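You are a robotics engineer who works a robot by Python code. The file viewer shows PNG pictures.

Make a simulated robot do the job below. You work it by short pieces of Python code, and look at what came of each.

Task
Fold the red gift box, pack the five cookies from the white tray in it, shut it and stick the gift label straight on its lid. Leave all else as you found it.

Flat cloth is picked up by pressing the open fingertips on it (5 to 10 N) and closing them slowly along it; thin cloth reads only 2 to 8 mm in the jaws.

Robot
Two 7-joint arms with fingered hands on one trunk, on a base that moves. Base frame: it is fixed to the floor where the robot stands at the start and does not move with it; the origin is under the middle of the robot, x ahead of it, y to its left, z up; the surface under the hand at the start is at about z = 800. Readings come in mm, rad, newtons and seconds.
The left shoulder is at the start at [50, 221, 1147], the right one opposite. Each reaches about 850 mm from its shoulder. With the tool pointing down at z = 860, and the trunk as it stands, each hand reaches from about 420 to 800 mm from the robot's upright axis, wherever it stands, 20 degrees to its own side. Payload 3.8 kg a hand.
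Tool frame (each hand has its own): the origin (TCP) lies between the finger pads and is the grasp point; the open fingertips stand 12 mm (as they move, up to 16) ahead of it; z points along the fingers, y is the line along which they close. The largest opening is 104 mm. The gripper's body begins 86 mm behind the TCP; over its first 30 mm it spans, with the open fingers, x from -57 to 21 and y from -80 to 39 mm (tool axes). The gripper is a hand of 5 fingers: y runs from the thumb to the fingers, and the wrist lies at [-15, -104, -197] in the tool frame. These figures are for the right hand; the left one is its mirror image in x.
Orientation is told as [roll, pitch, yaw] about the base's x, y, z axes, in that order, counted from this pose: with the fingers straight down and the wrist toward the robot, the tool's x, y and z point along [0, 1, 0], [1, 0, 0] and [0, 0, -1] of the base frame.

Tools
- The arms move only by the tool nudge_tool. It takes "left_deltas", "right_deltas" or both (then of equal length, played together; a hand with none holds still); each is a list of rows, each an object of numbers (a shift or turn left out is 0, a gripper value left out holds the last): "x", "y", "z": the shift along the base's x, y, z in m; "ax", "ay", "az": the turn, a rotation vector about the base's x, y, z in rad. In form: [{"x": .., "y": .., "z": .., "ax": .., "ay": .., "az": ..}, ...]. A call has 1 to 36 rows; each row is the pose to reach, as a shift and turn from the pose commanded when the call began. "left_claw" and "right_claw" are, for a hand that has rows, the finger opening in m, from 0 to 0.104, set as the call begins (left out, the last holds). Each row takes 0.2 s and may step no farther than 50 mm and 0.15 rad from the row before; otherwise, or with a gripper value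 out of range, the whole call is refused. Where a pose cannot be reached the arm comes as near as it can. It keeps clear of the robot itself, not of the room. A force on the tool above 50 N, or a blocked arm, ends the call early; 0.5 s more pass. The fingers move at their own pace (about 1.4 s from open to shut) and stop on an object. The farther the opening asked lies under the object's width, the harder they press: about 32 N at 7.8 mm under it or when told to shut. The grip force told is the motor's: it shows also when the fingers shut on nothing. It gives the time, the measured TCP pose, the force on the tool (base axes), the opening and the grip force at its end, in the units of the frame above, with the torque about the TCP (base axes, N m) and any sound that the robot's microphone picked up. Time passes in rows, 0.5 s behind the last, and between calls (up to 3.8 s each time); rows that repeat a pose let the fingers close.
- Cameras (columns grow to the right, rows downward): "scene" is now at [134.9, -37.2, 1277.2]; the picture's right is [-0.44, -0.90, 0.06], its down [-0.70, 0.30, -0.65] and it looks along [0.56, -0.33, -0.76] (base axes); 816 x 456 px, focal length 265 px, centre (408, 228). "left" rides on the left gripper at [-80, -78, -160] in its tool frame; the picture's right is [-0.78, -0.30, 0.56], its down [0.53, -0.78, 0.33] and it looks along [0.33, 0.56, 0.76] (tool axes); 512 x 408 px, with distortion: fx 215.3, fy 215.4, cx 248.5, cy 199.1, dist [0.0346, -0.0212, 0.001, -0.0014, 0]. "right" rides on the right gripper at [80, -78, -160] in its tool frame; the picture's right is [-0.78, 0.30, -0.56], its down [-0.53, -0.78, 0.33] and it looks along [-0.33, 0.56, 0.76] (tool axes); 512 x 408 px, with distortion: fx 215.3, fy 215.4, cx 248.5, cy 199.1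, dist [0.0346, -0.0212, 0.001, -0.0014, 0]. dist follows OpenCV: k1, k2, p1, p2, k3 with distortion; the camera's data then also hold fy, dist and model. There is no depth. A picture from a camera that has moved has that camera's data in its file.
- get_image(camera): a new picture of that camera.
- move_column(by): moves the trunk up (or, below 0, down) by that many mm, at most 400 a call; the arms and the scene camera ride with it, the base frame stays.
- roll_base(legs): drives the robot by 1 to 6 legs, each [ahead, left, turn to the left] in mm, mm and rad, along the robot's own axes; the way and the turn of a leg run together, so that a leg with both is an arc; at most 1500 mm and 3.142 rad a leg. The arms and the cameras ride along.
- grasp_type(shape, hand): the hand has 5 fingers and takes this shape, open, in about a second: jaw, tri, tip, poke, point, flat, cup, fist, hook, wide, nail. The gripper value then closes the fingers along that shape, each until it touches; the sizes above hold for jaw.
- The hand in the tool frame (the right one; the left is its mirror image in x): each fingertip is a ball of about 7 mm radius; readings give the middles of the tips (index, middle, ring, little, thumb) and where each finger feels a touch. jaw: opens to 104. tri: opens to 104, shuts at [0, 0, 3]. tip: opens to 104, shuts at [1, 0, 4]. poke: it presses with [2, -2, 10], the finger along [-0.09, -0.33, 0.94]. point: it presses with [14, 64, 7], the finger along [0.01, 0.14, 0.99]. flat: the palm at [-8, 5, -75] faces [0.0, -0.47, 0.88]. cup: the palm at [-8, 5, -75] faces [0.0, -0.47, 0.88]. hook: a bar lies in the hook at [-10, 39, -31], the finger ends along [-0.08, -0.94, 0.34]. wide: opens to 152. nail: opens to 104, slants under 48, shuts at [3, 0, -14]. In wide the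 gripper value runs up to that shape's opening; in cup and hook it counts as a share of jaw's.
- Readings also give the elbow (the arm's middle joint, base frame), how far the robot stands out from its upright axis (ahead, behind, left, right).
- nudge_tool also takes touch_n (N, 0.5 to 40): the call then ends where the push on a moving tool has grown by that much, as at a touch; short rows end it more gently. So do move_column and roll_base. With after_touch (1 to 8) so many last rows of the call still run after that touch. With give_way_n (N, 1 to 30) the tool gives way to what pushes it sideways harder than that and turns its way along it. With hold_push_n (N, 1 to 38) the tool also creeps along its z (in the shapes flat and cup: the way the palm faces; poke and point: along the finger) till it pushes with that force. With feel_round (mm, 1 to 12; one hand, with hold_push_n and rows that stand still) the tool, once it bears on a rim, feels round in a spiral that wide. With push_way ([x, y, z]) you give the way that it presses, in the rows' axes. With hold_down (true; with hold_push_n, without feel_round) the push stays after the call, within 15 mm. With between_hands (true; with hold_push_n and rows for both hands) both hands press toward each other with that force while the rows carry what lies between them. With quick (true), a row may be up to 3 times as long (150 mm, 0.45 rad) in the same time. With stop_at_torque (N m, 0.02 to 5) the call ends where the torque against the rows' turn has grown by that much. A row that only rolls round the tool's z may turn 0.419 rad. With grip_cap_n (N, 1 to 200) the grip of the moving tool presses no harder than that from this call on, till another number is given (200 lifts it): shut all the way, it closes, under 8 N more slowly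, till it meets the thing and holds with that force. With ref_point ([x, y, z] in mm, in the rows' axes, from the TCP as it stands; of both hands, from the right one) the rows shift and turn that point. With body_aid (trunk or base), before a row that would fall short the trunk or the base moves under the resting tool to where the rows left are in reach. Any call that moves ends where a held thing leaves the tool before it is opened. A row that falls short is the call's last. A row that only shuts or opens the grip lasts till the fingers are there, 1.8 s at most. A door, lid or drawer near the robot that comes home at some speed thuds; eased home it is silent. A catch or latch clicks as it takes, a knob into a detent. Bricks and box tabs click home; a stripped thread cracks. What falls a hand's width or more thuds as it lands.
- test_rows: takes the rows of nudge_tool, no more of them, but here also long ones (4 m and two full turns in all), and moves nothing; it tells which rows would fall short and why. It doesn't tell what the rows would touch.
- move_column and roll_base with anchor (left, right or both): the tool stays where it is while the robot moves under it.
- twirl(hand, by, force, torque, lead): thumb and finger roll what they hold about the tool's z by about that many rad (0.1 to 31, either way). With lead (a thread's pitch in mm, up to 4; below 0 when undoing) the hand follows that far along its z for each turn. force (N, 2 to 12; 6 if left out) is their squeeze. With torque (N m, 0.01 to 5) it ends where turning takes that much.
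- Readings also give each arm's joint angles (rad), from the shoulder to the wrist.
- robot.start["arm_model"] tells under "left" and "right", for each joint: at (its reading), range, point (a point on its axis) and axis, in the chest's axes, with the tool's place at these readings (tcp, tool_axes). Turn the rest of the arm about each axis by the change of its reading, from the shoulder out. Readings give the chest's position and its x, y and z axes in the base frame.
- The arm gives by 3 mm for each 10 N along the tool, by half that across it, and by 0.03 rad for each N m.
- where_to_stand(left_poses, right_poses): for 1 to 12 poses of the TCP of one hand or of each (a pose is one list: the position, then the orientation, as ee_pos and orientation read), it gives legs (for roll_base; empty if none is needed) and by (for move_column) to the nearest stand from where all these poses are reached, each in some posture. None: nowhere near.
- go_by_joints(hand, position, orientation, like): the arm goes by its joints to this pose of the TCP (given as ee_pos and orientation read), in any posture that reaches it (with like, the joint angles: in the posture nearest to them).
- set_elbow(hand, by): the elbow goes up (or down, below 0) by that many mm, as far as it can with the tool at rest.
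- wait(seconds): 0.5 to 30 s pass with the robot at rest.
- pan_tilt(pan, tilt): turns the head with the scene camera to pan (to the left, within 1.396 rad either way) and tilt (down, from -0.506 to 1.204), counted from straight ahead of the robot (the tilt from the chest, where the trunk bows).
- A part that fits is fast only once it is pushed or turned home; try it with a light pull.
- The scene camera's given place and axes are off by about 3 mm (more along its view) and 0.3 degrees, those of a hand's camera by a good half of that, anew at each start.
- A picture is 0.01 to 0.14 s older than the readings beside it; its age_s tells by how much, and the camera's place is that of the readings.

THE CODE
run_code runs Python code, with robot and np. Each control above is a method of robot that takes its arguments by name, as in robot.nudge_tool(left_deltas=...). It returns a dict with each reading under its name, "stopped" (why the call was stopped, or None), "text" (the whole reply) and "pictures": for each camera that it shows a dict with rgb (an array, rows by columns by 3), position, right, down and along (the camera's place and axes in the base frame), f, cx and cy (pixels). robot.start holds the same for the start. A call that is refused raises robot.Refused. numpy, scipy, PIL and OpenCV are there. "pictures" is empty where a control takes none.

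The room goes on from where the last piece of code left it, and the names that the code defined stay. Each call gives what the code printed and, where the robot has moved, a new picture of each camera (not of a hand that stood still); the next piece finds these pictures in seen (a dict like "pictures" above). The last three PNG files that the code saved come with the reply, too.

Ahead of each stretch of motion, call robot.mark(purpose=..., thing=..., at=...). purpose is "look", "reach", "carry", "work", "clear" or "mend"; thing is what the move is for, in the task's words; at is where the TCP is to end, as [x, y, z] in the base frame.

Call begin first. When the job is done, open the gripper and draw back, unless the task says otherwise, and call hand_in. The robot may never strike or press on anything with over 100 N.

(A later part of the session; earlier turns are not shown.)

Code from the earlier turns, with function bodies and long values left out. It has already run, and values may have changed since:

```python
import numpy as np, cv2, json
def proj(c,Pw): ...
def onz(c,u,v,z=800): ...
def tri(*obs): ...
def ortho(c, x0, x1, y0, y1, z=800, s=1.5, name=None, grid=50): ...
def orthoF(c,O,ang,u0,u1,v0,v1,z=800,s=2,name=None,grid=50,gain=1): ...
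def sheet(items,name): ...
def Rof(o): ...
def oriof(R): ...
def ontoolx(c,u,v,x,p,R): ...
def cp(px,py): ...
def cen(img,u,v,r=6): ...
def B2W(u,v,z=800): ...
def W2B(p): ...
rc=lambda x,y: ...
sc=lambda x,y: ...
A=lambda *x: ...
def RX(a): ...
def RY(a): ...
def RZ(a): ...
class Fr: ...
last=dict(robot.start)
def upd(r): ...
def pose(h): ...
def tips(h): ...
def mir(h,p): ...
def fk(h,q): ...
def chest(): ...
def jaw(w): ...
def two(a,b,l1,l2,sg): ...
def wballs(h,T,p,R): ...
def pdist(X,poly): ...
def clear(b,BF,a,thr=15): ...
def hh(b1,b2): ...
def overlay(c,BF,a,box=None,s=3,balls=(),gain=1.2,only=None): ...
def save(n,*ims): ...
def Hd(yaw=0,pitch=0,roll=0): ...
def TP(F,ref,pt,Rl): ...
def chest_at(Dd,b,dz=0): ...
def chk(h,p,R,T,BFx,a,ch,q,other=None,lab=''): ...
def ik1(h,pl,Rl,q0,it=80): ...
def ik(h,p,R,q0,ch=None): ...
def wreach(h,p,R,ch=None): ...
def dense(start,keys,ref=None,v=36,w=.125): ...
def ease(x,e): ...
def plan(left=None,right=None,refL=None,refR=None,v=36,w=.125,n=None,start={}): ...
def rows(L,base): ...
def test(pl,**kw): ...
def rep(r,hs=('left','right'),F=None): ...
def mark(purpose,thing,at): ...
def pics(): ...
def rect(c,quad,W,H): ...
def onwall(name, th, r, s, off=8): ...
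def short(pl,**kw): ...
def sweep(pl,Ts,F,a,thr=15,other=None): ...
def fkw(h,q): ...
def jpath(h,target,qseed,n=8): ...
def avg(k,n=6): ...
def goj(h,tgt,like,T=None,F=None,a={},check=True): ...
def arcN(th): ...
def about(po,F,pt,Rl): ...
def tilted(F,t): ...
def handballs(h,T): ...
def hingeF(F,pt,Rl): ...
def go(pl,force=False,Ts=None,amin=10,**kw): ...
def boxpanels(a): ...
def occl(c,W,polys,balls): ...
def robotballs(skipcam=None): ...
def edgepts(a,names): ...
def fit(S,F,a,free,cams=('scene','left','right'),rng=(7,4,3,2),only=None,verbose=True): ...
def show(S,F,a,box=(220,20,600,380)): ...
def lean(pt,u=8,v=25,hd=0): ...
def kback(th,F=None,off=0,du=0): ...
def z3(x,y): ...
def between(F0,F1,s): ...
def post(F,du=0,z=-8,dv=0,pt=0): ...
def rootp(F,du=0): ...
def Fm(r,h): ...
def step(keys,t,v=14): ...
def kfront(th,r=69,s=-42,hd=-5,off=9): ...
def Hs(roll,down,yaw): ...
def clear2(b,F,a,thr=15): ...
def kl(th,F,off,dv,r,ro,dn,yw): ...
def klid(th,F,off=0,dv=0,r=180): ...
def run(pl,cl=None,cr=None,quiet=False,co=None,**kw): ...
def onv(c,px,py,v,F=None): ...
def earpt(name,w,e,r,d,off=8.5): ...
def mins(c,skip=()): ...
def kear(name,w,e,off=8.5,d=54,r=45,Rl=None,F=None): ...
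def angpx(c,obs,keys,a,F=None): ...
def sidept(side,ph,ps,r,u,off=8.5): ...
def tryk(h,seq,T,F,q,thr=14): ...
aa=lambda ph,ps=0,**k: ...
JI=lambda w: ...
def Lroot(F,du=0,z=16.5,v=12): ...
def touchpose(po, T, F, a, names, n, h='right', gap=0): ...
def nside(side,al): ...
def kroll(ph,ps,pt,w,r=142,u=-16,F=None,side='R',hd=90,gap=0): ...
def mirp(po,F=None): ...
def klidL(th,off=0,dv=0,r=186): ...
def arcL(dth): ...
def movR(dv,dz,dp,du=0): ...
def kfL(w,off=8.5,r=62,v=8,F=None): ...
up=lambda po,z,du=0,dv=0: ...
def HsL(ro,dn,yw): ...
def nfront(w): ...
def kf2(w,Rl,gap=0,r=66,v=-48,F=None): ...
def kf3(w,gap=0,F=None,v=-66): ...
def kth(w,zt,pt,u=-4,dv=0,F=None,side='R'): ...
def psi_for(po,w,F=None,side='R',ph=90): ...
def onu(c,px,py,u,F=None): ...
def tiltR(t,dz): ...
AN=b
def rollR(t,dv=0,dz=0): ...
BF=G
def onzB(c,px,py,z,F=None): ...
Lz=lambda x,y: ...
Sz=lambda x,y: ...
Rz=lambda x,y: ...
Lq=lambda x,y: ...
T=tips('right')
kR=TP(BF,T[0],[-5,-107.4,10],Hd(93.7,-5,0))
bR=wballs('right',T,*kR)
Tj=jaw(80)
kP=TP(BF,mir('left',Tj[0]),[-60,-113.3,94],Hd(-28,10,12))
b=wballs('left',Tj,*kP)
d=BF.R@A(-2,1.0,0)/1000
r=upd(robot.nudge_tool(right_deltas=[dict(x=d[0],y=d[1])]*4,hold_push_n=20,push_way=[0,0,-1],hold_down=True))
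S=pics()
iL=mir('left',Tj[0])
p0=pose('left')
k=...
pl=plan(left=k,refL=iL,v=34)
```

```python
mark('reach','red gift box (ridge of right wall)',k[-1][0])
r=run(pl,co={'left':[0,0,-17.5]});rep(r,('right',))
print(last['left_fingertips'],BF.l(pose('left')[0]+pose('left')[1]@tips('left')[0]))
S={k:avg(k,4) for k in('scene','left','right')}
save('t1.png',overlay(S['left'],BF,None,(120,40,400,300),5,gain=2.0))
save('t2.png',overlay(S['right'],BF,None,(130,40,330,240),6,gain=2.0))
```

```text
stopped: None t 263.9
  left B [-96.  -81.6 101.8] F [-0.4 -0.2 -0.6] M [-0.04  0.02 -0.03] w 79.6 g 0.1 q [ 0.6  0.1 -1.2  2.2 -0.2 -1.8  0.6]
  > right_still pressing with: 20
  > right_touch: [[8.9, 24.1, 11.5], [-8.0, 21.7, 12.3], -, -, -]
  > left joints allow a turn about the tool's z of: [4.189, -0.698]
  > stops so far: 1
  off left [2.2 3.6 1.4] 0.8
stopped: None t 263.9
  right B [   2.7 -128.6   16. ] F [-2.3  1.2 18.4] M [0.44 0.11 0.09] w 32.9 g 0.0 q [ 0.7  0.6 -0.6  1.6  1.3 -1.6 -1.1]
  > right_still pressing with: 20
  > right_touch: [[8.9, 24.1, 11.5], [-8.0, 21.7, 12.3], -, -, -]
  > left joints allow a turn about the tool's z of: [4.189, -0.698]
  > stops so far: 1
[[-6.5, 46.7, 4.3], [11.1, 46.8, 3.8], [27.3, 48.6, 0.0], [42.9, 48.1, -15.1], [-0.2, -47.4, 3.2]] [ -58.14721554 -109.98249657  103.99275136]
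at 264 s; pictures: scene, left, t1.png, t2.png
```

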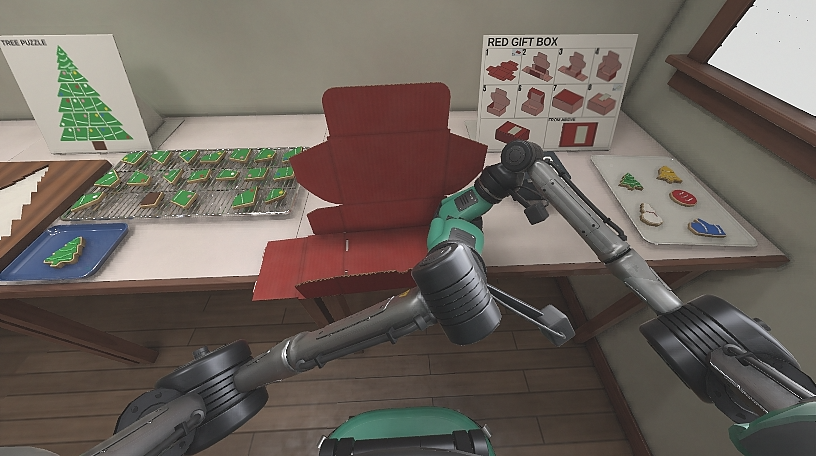

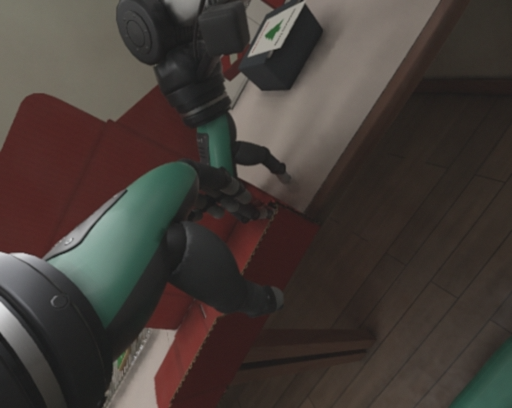

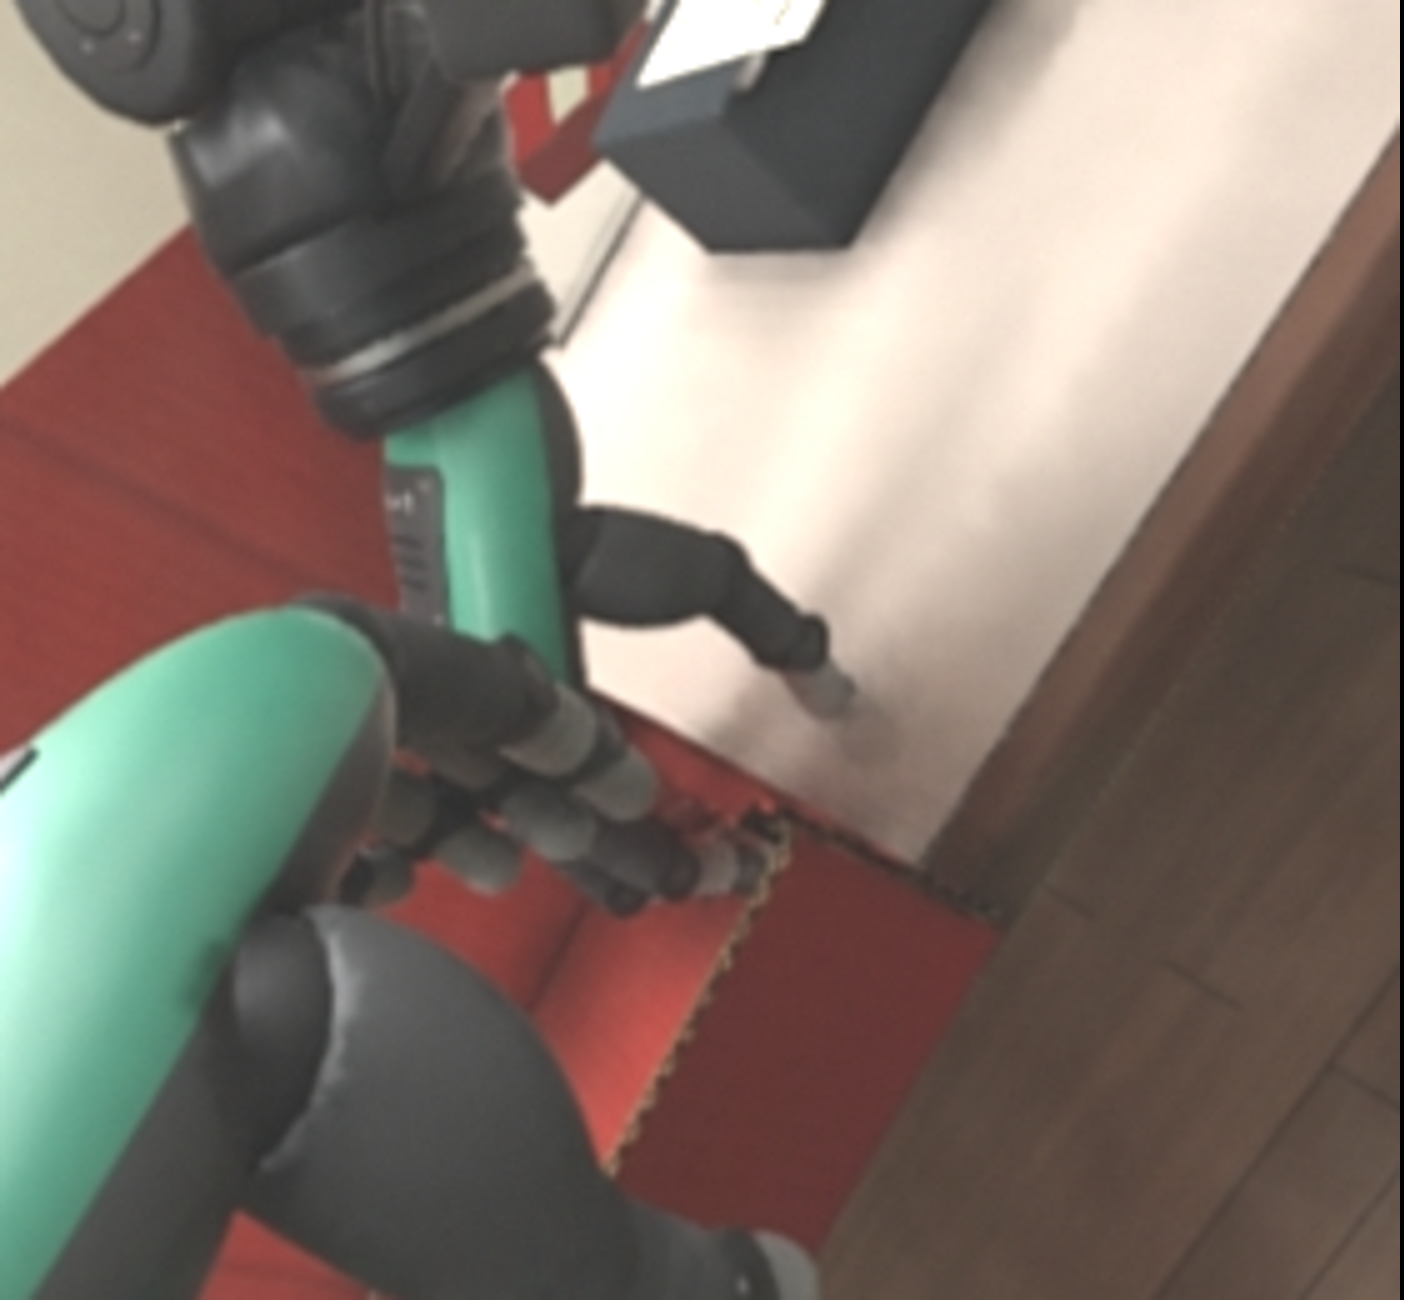

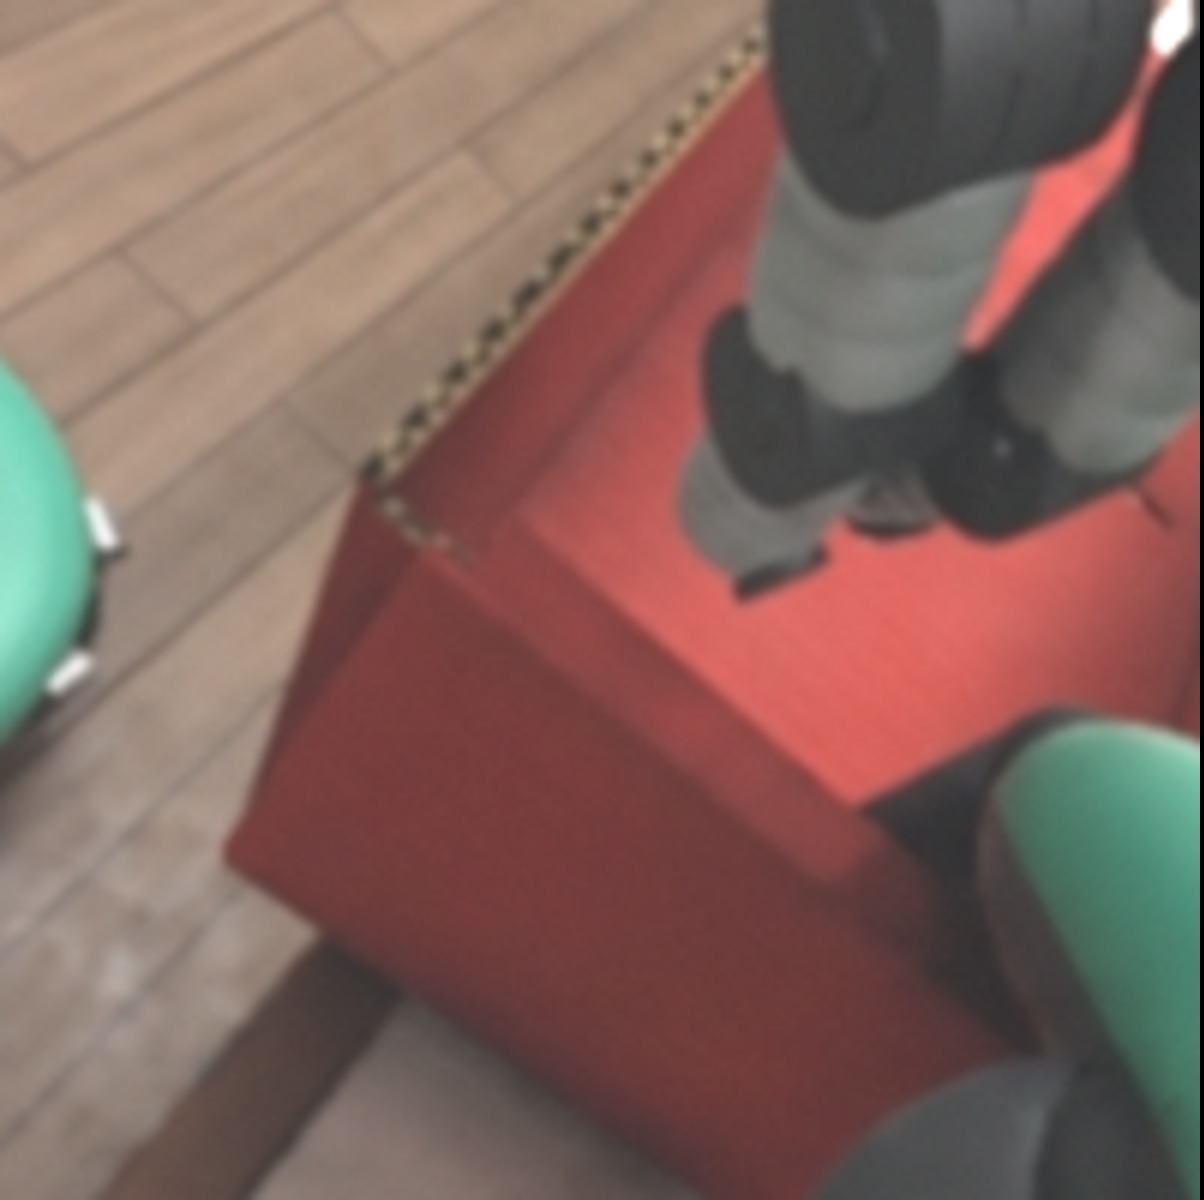

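```python
S={k:avg(k,10) for k in('left','right')}
save('t1.png',overlay(S['left'],BF,None,(245,185,295,225),20,gain=2.6))
save('t2.png',overlay(S['right'],BF,None,(180,105,240,155),16,gain=2.6))
print(BF.l(S['left']['position']),BF.l(S['right']['position']),last['right_fingertips'])
```

```text
[-238.64814713 -126.06360342  228.7       ] [ -72.93218573 -198.31061123  182.8       ] [[6.3, 22.9, 3.5], [-11.0, 24.3, 4.6], [-26.9, 24.3, 0.0], [-42.7, 25.3, -12.3], [0.2, -23.8, 3.6]]
at 264 s; pictures: t1.png, t2.png
```

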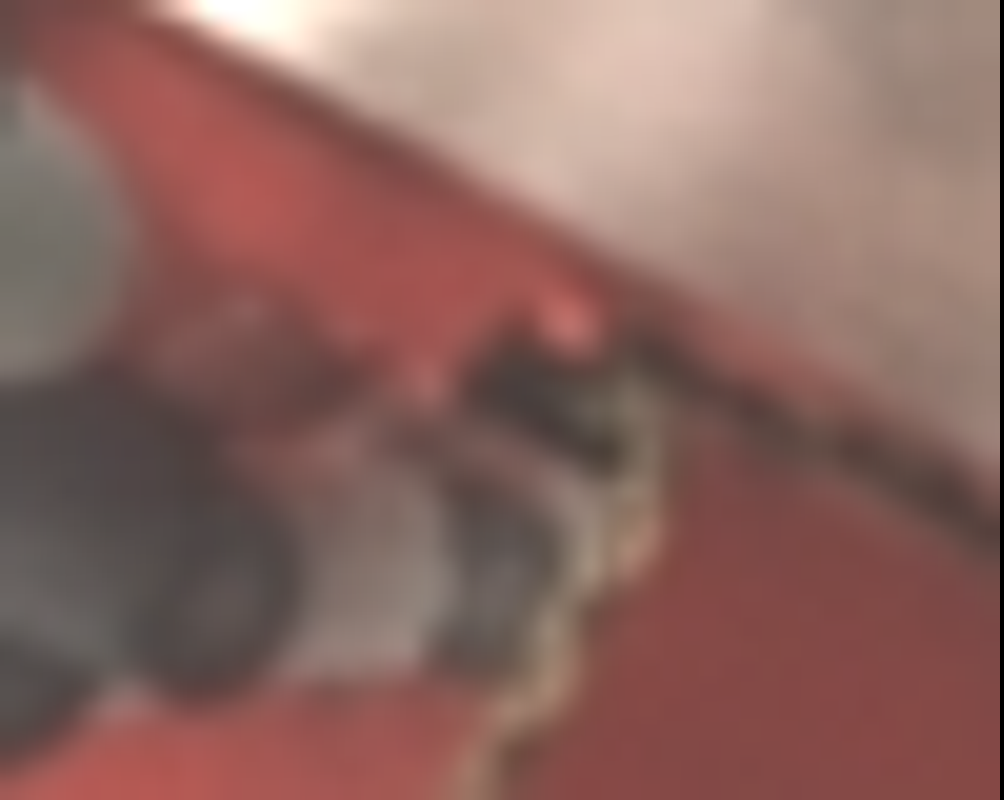

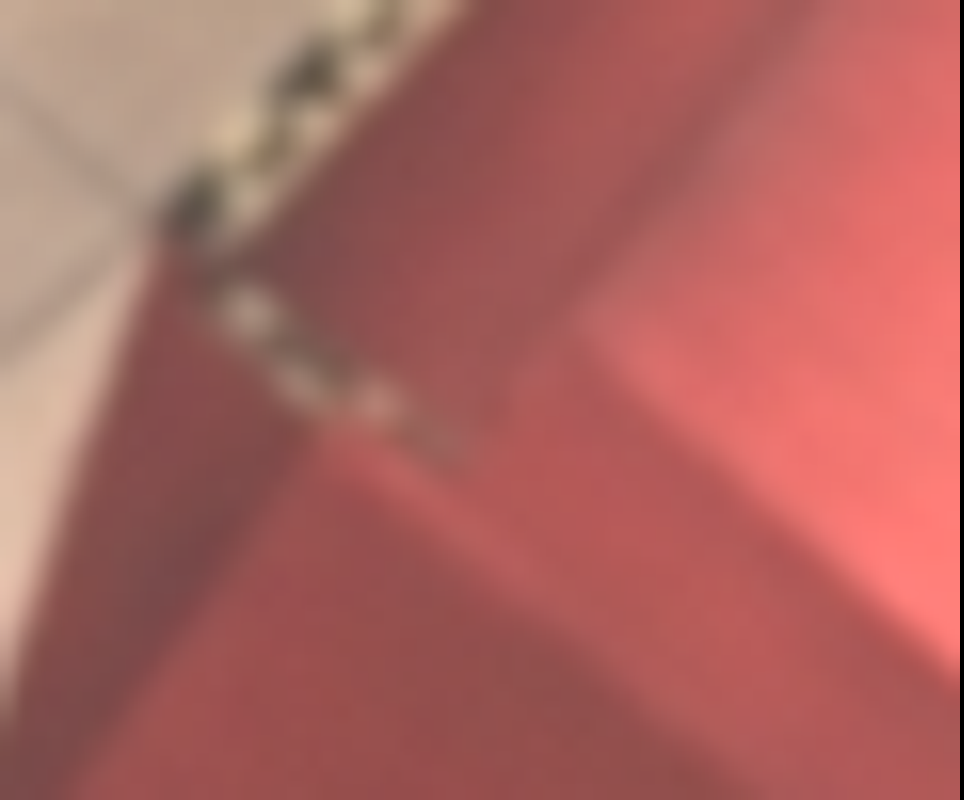

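```python
Lq=lambda x,y:(S['left'],245+x/20-.5,185+y/20-.5);Rq=lambda x,y:(S['right'],180+x/16-.5,105+y/16-.5)
for n,a,b in(('inner top',(430,395),(575,325)),('ridge outer',(510,300),(465,490)),('outer wall top',(590,320),(335,435)),('front corner',(650,410),(180,195))):
    p,e=tri(Lq(*a),Rq(*b));print(n,BF.l(p).round(1),np.round(e,1))
Lp=lambda x,y:(S['left'],120+x/5-.5,40+y/5-.5);Rp=lambda x,y:(S['right'],130+x/6-.5,40+y/6-.5)
p,e=tri(Lp(1005,918),Rp(225,852));print('base corner',BF.l(p).round(1),np.round(e,1))
print(onzB(*Rp(855,806),89),onzB(*Rp(520,505),89))
p,R=pose('left');tip=p+R@tips('left')[0];print('L tip px in R cam',(proj(S['right'],tip)+.5-[130,40])*6)
```

```text
inner top [ -74.6 -112.9   88.5] [0.6 0.6]
ridge outer [ -74.  -119.1   86. ] [0.9 0.9]
outer wall top [ -78.4 -120.2   84.8] [0.8 0.8]
front corner [ -86.8 -117.9   86.2] [0.6 0.6]
base corner [ -78.6 -120.6    2.7] [0.3 0.3]
[ -31.90029281 -114.02491514   89.        ] [ -74.94068217 -113.08742455   89.        ]
L tip px in R cam [760.68127251 523.85401746]
at 264 s; pictures: none, as the robot has not moved
```

```python
p0=pose('left');it=BF.l(p0[0]+p0[1]@tips('left')[0])
k=[up(p0,-5,0,-114.6-it[1]),up(p0,-22,0,-114.6-it[1])]
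pl=plan(left=k,v=4,n=7)
mark('work','red gift box (press ridge, tabs into slots)',k[-1][0])
r=run(pl,touch_n=22);rep(r,('right',))
print(last['left_fingertips'],BF.l(pose('left')[0]+pose('left')[1]@tips('left')[0]))
S={k:avg(k,4) for k in('left','right')}
save('t1.png',overlay(S['left'],BF,None,(120,40,400,300),4,gain=2.0))
save('t2.png',overlay(S['right'],BF,None,(130,40,330,240),6,gain=2.0))
```

```text
stopped: None t 265.8
  left B [-99.6 -86.6  86.6] F [-3.8  2.  12.9] M [-0.39 -0.63 -0.01] w 79.1 g 0.0 q [ 0.6  0.1 -1.2  2.2 -0.2 -1.7  0.7]
  > left_touch: [[-2.5, 51.6, 8.4], -, -, -, -]
  > right_still pressing with: 20
  > right_touch: [[9.0, 24.0, 12.1], [-7.5, 21.2, 11.2], -, -, -]
  > left joints allow a turn about the tool's z of: [4.189, -0.698]
  > stops so far: 1
  off left [-3.6 -0.5  6.8] 1.8
stopped: None t 265.8
  right B [   2.4 -128.2   16.5] F [-1.5  1.  20.9] M [0.45 0.2  0.04] w 30.3 g 0.1 q [ 0.7  0.6 -0.6  1.6  1.3 -1.6 -1.1]
  > left_touch: [[-2.5, 51.6, 8.4], -, -, -, -]
  > right_still pressing with: 20
  > right_touch: [[9.0, 24.0, 12.1], [-7.5, 21.2, 11.2], -, -, -]
  > left joints allow a turn about the tool's z of: [4.189, -0.698]
  > stops so far: 1
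[[-5.0, 49.6, 2.7], [11.1, 46.8, 3.8], [27.3, 48.6, 0.0], [42.9, 48.1, -15.1], [-0.2, -47.4, 3.2]] [ -59.13803335 -115.28341858   92.61665954]
at 266 s; pictures: scene, left, t1.png, t2.png
```

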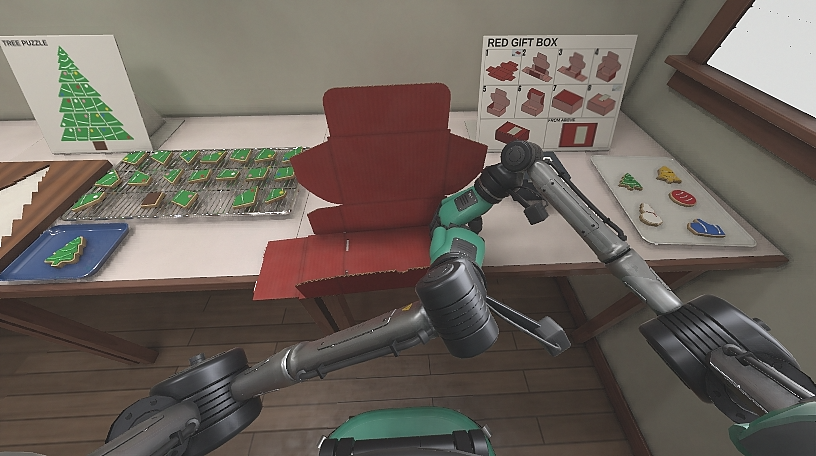

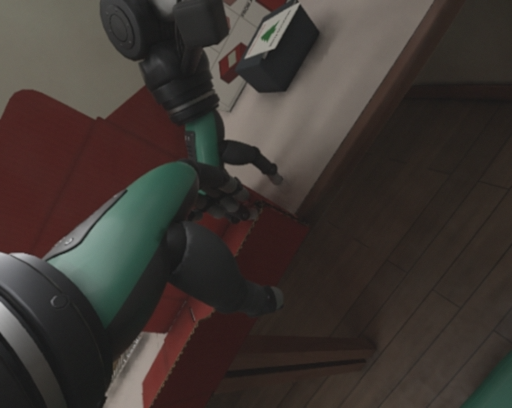

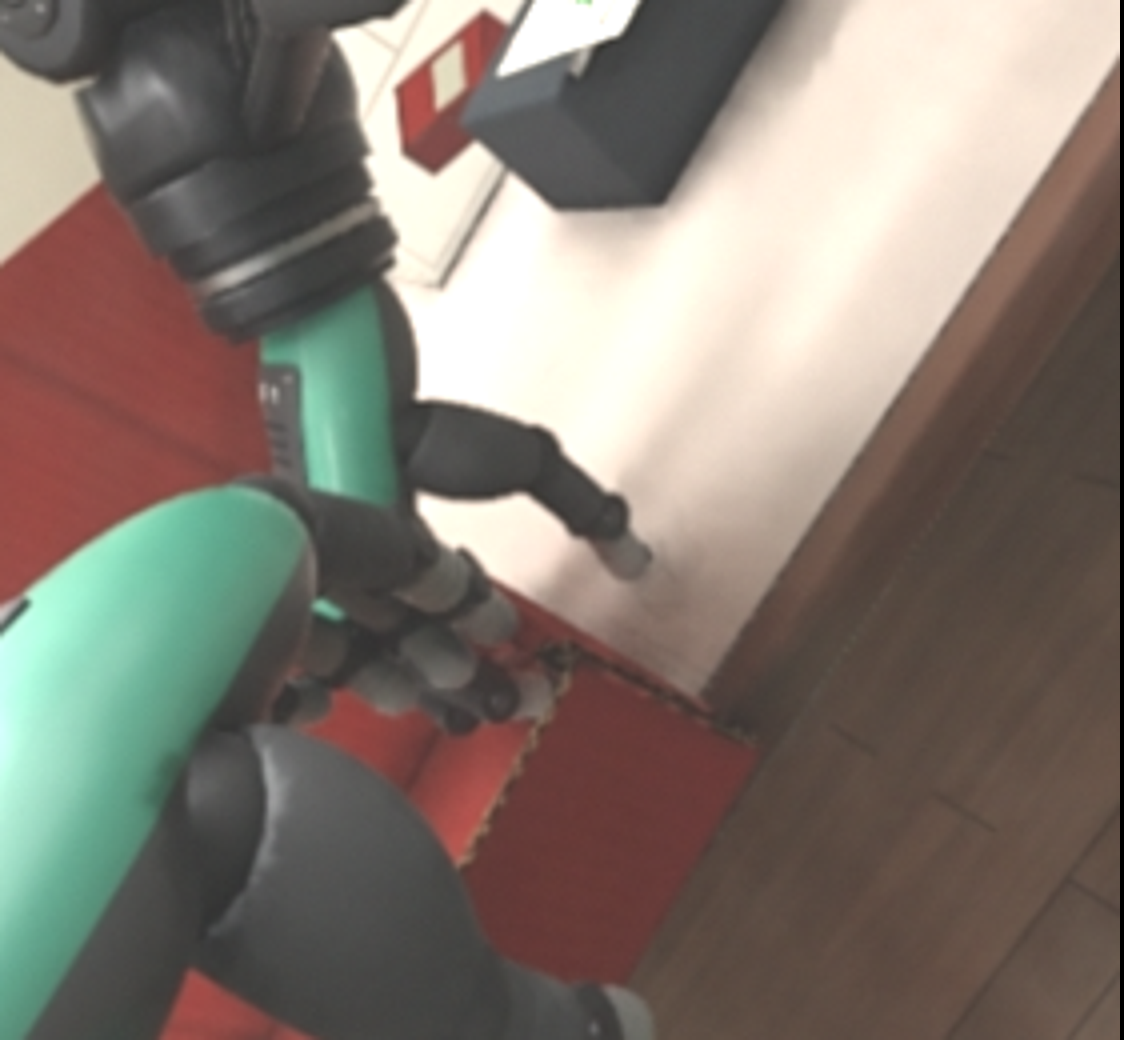

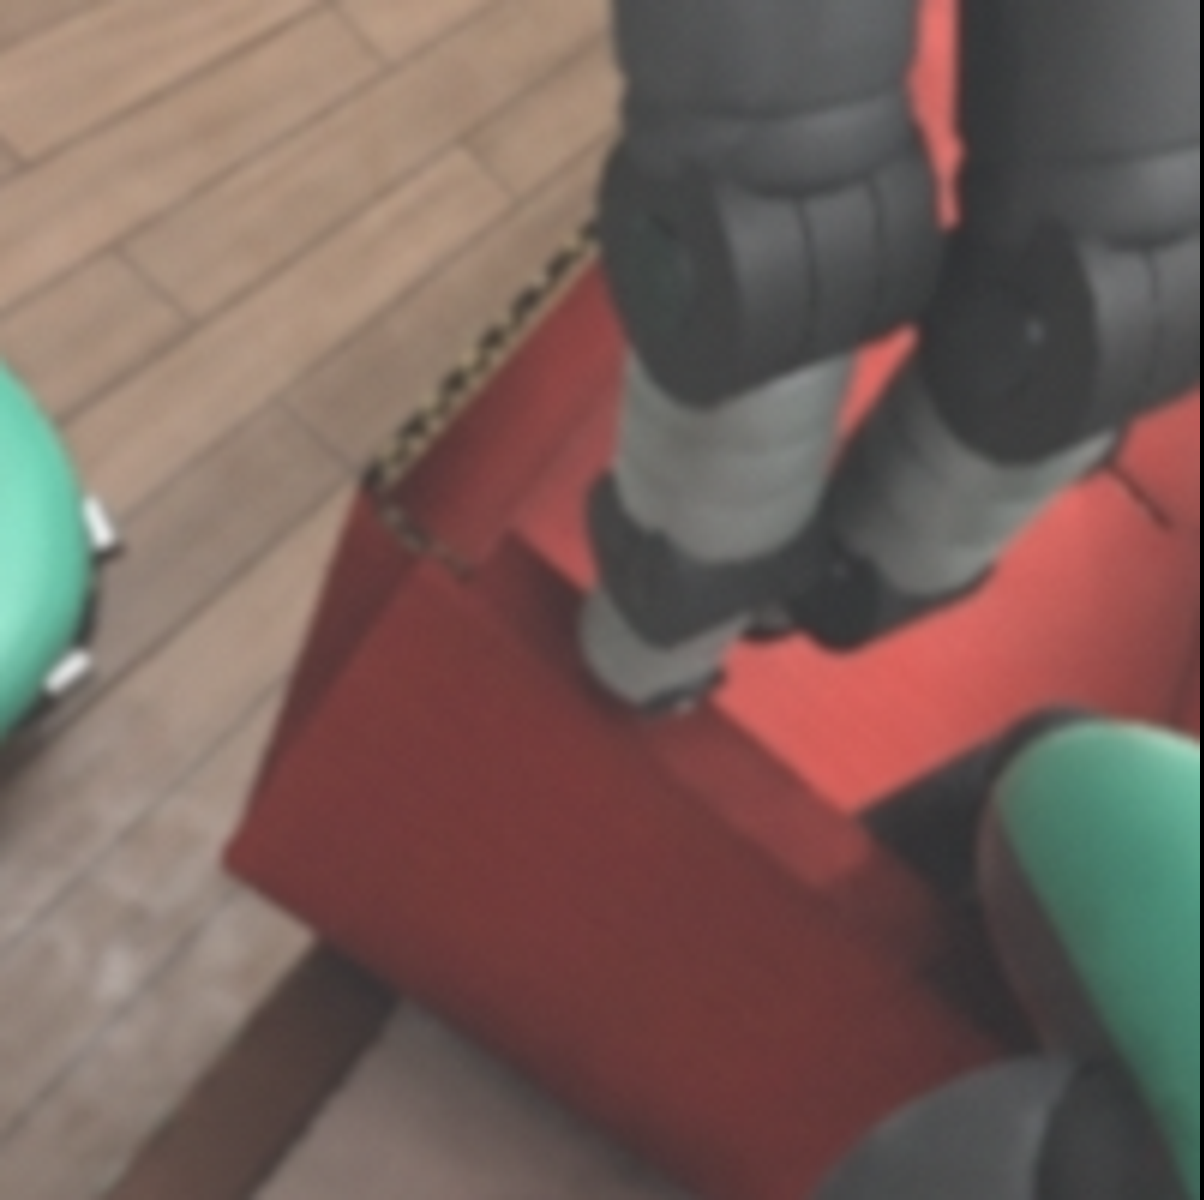

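```python
Sprev=S
S={k:avg(k,10) for k in('left','right')}
save('t1.png',overlay(S['left'],BF,None,(238,182,288,222),20,gain=2.6))
save('t2.png',overlay(S['right'],BF,None,(180,105,240,155),16,gain=2.6))
Rp=lambda x,y:(S['right'],130+x/6-.5,40+y/6-.5)
for v in(-112,-113,-114): print(onv(*Rp(512,532),v).round(1),onv(*Rp(848,815),v).round(1))
p,R=pose('left');print('L touch',BF.l(p+R@np.array(last['left_touch'][0])))
p,R=pose('right');print('R tips',[BF.l(p+R@t).round(1) for t in tips('right')[:2]],[BF.l(p+R@np.array(t)).round(1) for t in last['right_touch'][:2]])
print(onzB(*Rp(222,858),2.7))
```

```text
[ -74.7 -112.    86.1] [ -31.5 -112.    86.8]
[ -74.6 -113.    87.3] [ -32. -113.   88.]
[ -74.6 -114.    88.4] [ -32.5 -114.    89.1]
L touch [ -54.80308628 -113.69770536   87.98699999]
R tips [array([  -5.3, -106.2,   11.1]), array([  11.7, -104.7,   10.5])] [array([  -8.1, -106. ,    2.4]), array([   8.6, -107.6,    3.6])]
[ -78.88069109 -120.00910405    2.7       ]
at 266 s; pictures: t1.png, t2.png
```

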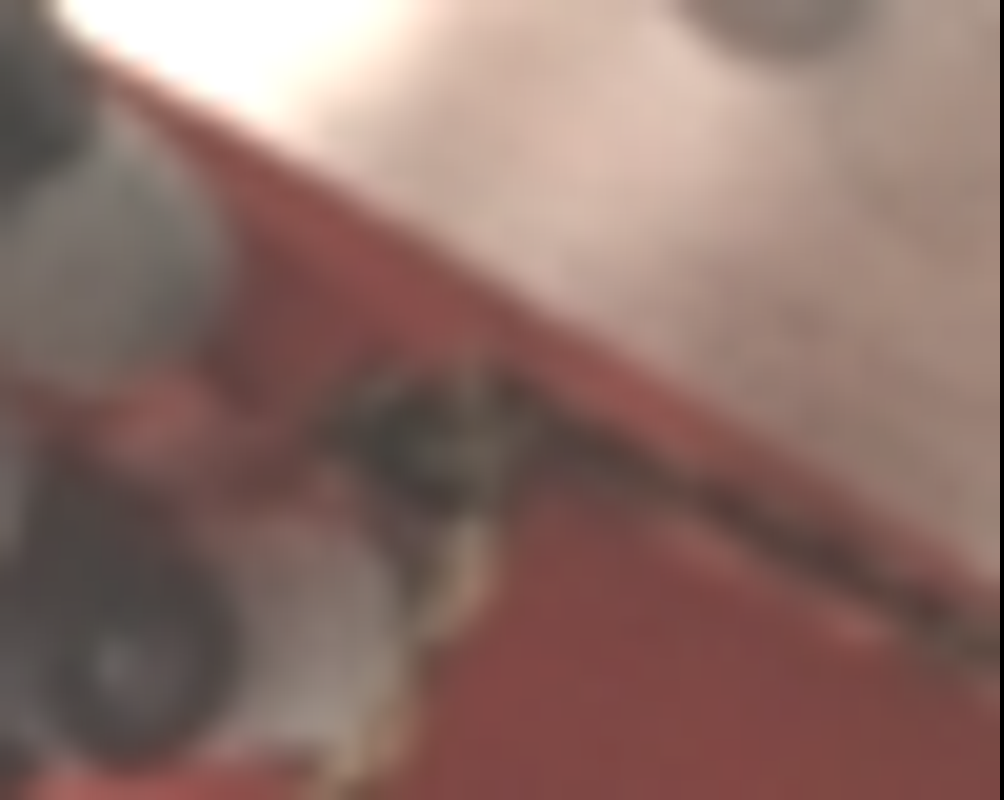

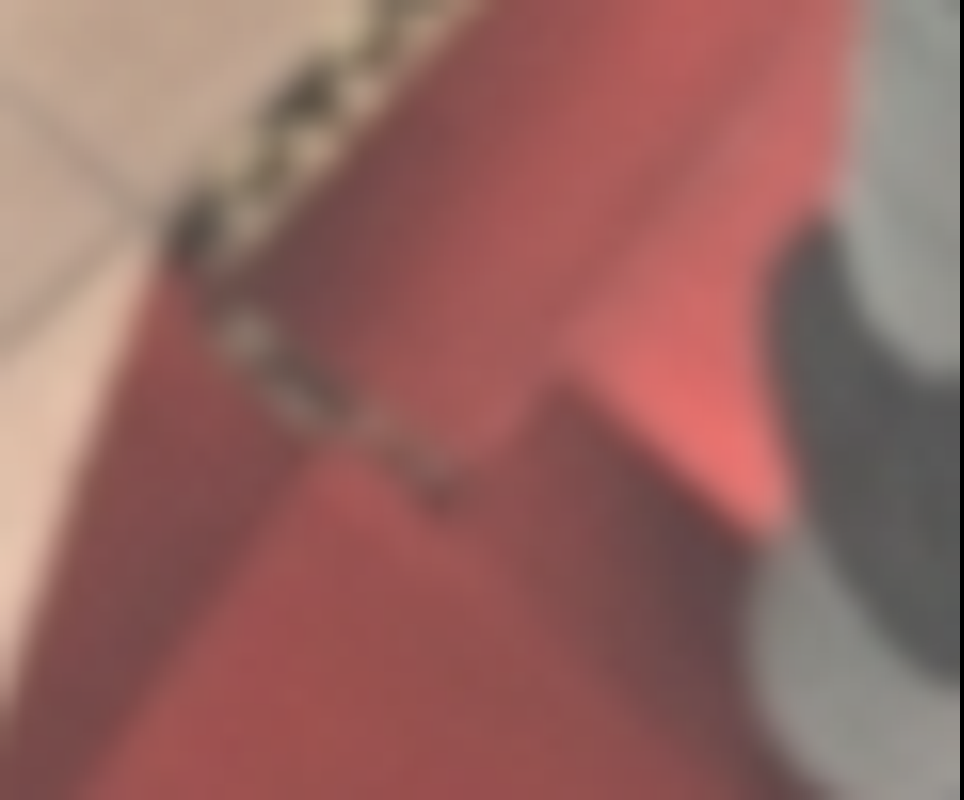

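```python
d=BF.R@A(0,-1,0)/1000
rows_=[dict(x=d[0]*s,y=d[1]*s) for s in(0,0,.5,1.5,3,4.5,5.5,6,6)]
mark('work','red gift box (right inner wall, tabs into slots)',pose('right')[0]+6000*d)
r=upd(robot.nudge_tool(right_deltas=rows_,hold_push_n=6,push_way=[0,0,-1],hold_down=True));rep(r)
p,R=pose('right');print('R tips',[BF.l(p+R@t).round(1) for t in tips('right')[:2]],[None if t is None else BF.l(p+R@np.array(t)).round(1) for t in last['right_touch'][:3]])
p,R=pose('left');print('L touch',BF.l(p+R@np.array(last['left_touch'][0])))
S={k:avg(k,6) for k in('left','right')}
save('t2.png',overlay(S['right'],BF,None,(130,40,330,240),6,gain=2.0))
```

```text
stopped: None t 268.1
  left B [-96.  -88.4  87.2] F [-0.3 -0.2 14.6] M [-0.43 -0.63 -0.04] w 79.3 g 0.0 q [ 0.6  0.1 -1.2  2.2 -0.2 -1.7  0.7]
  right B [   3.8 -133.8   17.2] F [1.3 5.  6.6] M [ 0.18  0.11 -0.03] w 32.5 g 0.1 q [ 0.7  0.6 -0.6  1.6  1.3 -1.6 -1.1]
  > left_touch: [[-3.6, 49.8, 8.7], -, -, -, -]
  > right_still pressing with: 6
  > right_touch: [[8.9, 25.6, 11.2], [-10.4, 17.0, 4.3], -, -, -]
  > right joints allow a turn about the tool's z of: [1.396, -2.269]
  > stops so far: 1
R tips [array([  -4. , -109.7,   10.5]), array([  12.4, -110.5,   11.4])] [array([  -6.7, -110. ,    3.7]), array([  13.1, -116.7,   11.3]), None]
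L touch [ -53.21054292 -115.52361391   87.9511246 ]
at 268 s; pictures: scene, right, t2.png
```

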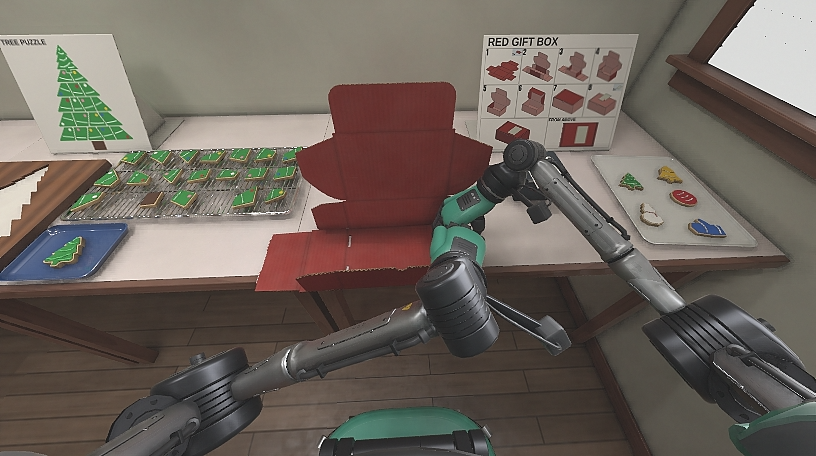

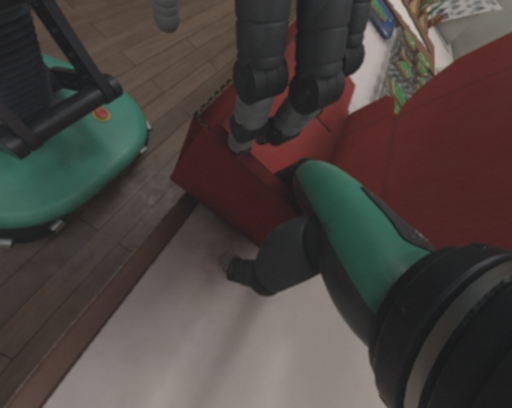

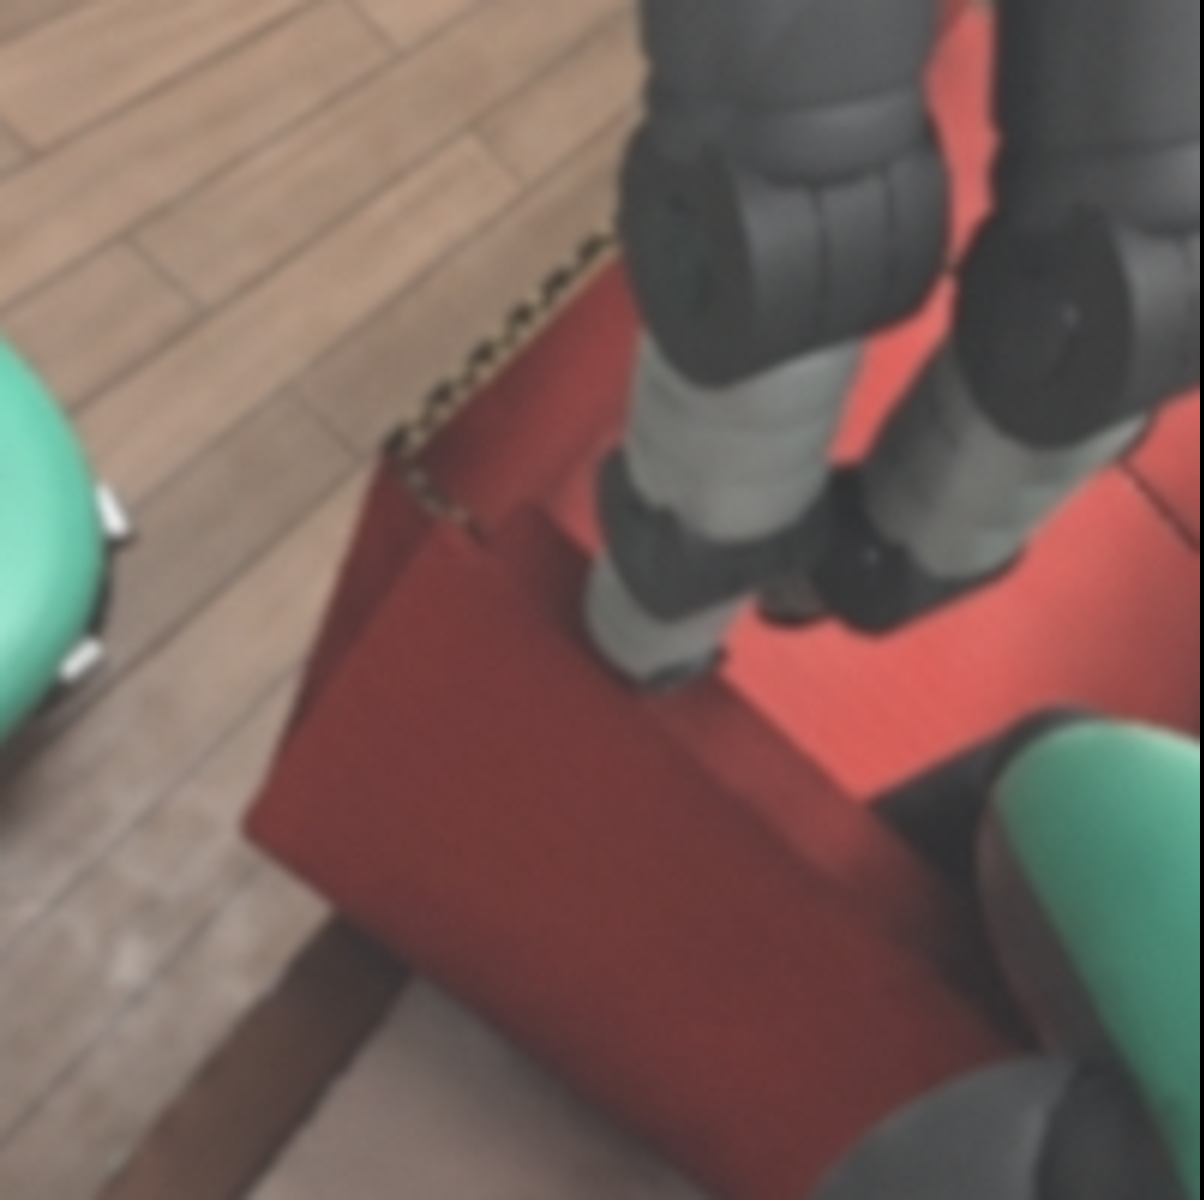

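```python
p0=pose('right')
tg=(p0[0]+BF.R@A(0,12,0),RZ(-4)@p0[1])
pl={'right':[(p0[0]+BF.R@A(0,7,0),RZ(-2)@p0[1])]+[tg]*5}
mark('work','red gift box (pinch right wall shut)',tg[0])
r=run(pl,cr=0,grip_cap_n=7,co={'right':BF.R@A(0,-2,-1.5)});rep(r,('left',))
def rtips(h='right'):
    p,R=pose(h);print(h,'tips',[BF.l(p+R@t).round(1).tolist() for t in tips(h)],'\n touch',[None if t is None else BF.l(p+R@np.array(t)).round(1).tolist() for t in last.get(h+'_touch',[])])
rtips();rtips('left')
S={k:avg(k,6) for k in('left','right')}
save('t2.png',overlay(S['right'],BF,None,(130,40,330,300),5,gain=2.0),overlay(S['left'],BF,None,(200,120,330,250),8,gain=2.0))
```

```text
stopped: None t 269.8
  right B [   0.9 -123.3   16.3] F [-0.  -0.3  3.6] M [ 0.12  0.07 -0.04] w 21.7 g 6.6 q [ 0.7  0.6 -0.6  1.7  1.2 -1.6 -1. ]
  > left_mean force: [-0.28, -1.2, 15.42]
  > left_touch: [[-4.2, 48.6, 8.3], -, -, -, -]
  > right_mean force: [0.04, -0.57, 2.99]
  > right_touch: [[10.4, 20.9, 11.8], -, -, -, [0.0, -4.6, 1.9]]
  > right joints allow a turn about the tool's z of: [1.222, -2.269]
  > stops so far: 1
  off right [-2.9 -1.5 -0.9] 0.5
stopped: None t 269.8
  left B [-97.1 -89.2  88.7] F [ 0.1 -0.9 16.5] M [-0.43 -0.62 -0.07] w 80.2 g 0.0 q [ 0.6  0.1 -1.2  2.2 -0.2 -1.7  0.7]
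  > left_mean force: [-0.28, -1.2, 15.42]
  > left_touch: [[-4.2, 48.6, 8.3], -, -, -, -]
  > right_mean force: [0.04, -0.57, 2.99]
  > right_touch: [[10.4, 20.9, 11.8], -, -, -, [0.0, -4.6, 1.9]]
  > right joints allow a turn about the tool's z of: [1.222, -2.269]
  > stops so far: 1
right tips [[-5.3, -102.8, 10.3], [11.4, -101.4, 11.8], [28.9, -104.8, 15.1], [44.2, -102.9, 26.0], [0.4, -134.6, 15.2]] 
 touch [[-9.6, -103.6, 2.6], None, None, None, [0.9, -128.0, 14.8]]
left tips [[-59.0, -117.4, 92.7], [-51.4, -102.5, 96.3], [-43.4, -89.6, 103.4], [-40.5, -76.9, 120.8], [-136.5, -65.8, 76.3]] 
 touch [[-55.7, -116.3, 89.5], None, None, None, None]
at 270 s; pictures: scene, right
```

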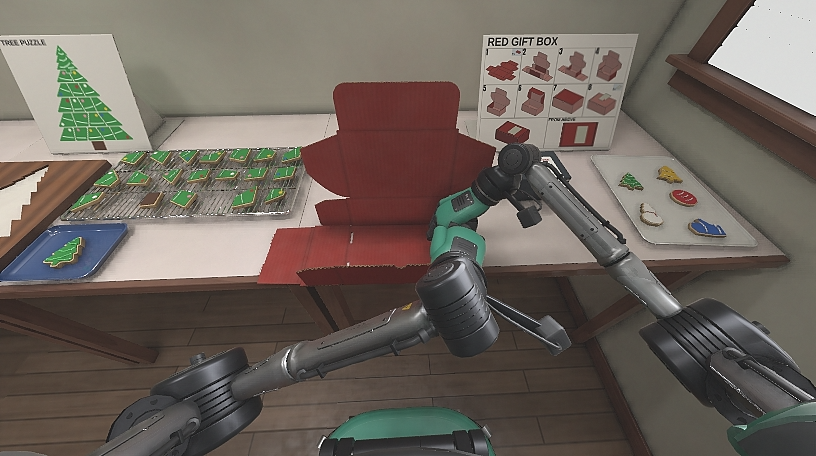

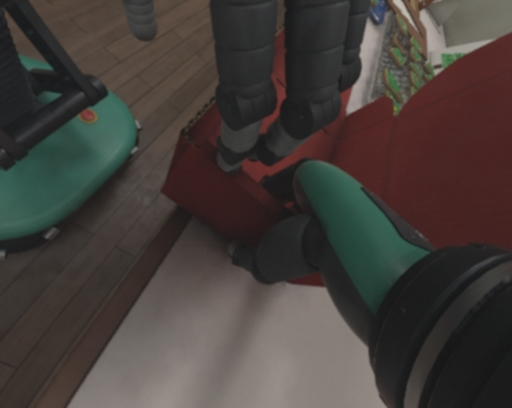

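```python
p0=pose('right')
tg=up(p0,6,0,0)
mark('mend','red gift box (pinch right wall shut)',tg[0])
r=run({'right':[up(p0,4),tg]},cr=28,quiet=True);rtips()
r=run({'right':[pose('right')]*4},cr=0,grip_cap_n=12);rep(r,('left',))
rtips();rtips('left')
S={k:avg(k,6) for k in('left','right','scene')}
save('t2.png',overlay(S['right'],BF,None,(130,60,330,300),5,gain=2.0),overlay(S['left'],BF,None,(200,120,330,250),8,gain=2.0))
```

```text
off right [ 1.8  1.2 -2.5] 0.2
right tips [[-3.6, -101.5, 13.7], [14.0, -102.2, 14.0], [30.4, -100.9, 17.1], [46.2, -99.4, 29.3], [2.7, -136.5, 18.0]] 
 touch [[-4.7, -108.0, 13.7], None, None, None, None]
stopped: None t 272.8
  right B [   2.5 -123.1   19.5] F [-0.8 -0.9 -0.6] M [ 0.02 -0.03  0.05] w 18.5 g 11.7 q [ 0.7  0.6 -0.6  1.7  1.2 -1.6 -1. ]
  > left_mean force: [-0.1, -0.55, 15.72]
  > left_touch: [[-3.9, 47.8, 9.9], -, -, -, -]
  > right_mean force: [-0.1, -0.54, 0.27]
  > right_touch: [[5.2, 12.6, 4.3], [-9.8, 10.9, 3.3], [-27.1, 8.9, 1.9], -, [0.2, -5.5, 1.4]]
  > right joints allow a turn about the tool's z of: [1.222, -2.443]
  > stops so far: 1
stopped: None t 272.8
  left B [-96.7 -89.   88.6] F [ 1.5 -0.5 15.7] M [-0.42 -0.66 -0.03] w 78.8 g 0.0 q [ 0.6  0.1 -1.2  2.2 -0.2 -1.7  0.7]
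  > left_mean force: [-0.1, -0.55, 15.72]
  > left_touch: [[-3.9, 47.8, 9.9], -, -, -, -]
  > right_mean force: [-0.1, -0.54, 0.27]
  > right_touch: [[5.2, 12.6, 4.3], [-9.8, 10.9, 3.3], [-27.1, 8.9, 1.9], -, [0.2, -5.5, 1.4]]
  > right joints allow a turn about the tool's z of: [1.222, -2.443]
  > stops so far: 1
right tips [[-3.2, -105.1, 15.2], [13.0, -106.6, 15.8], [29.9, -108.6, 17.4], [46.2, -104.7, 29.1], [2.8, -132.9, 18.5]] 
 touch [[-2.8, -111.0, 14.0], [12.2, -112.6, 15.1], [29.6, -114.4, 16.7], None, [2.3, -128.7, 18.6]]
left tips [[-58.4, -117.1, 92.5], [-50.9, -102.2, 96.2], [-42.9, -89.3, 103.2], [-40.1, -76.6, 120.6], [-136.1, -65.6, 76.2]] 
 touch [[-55.3, -115.3, 87.7], None, None, None, None]
at 273 s; pictures: scene, right
```

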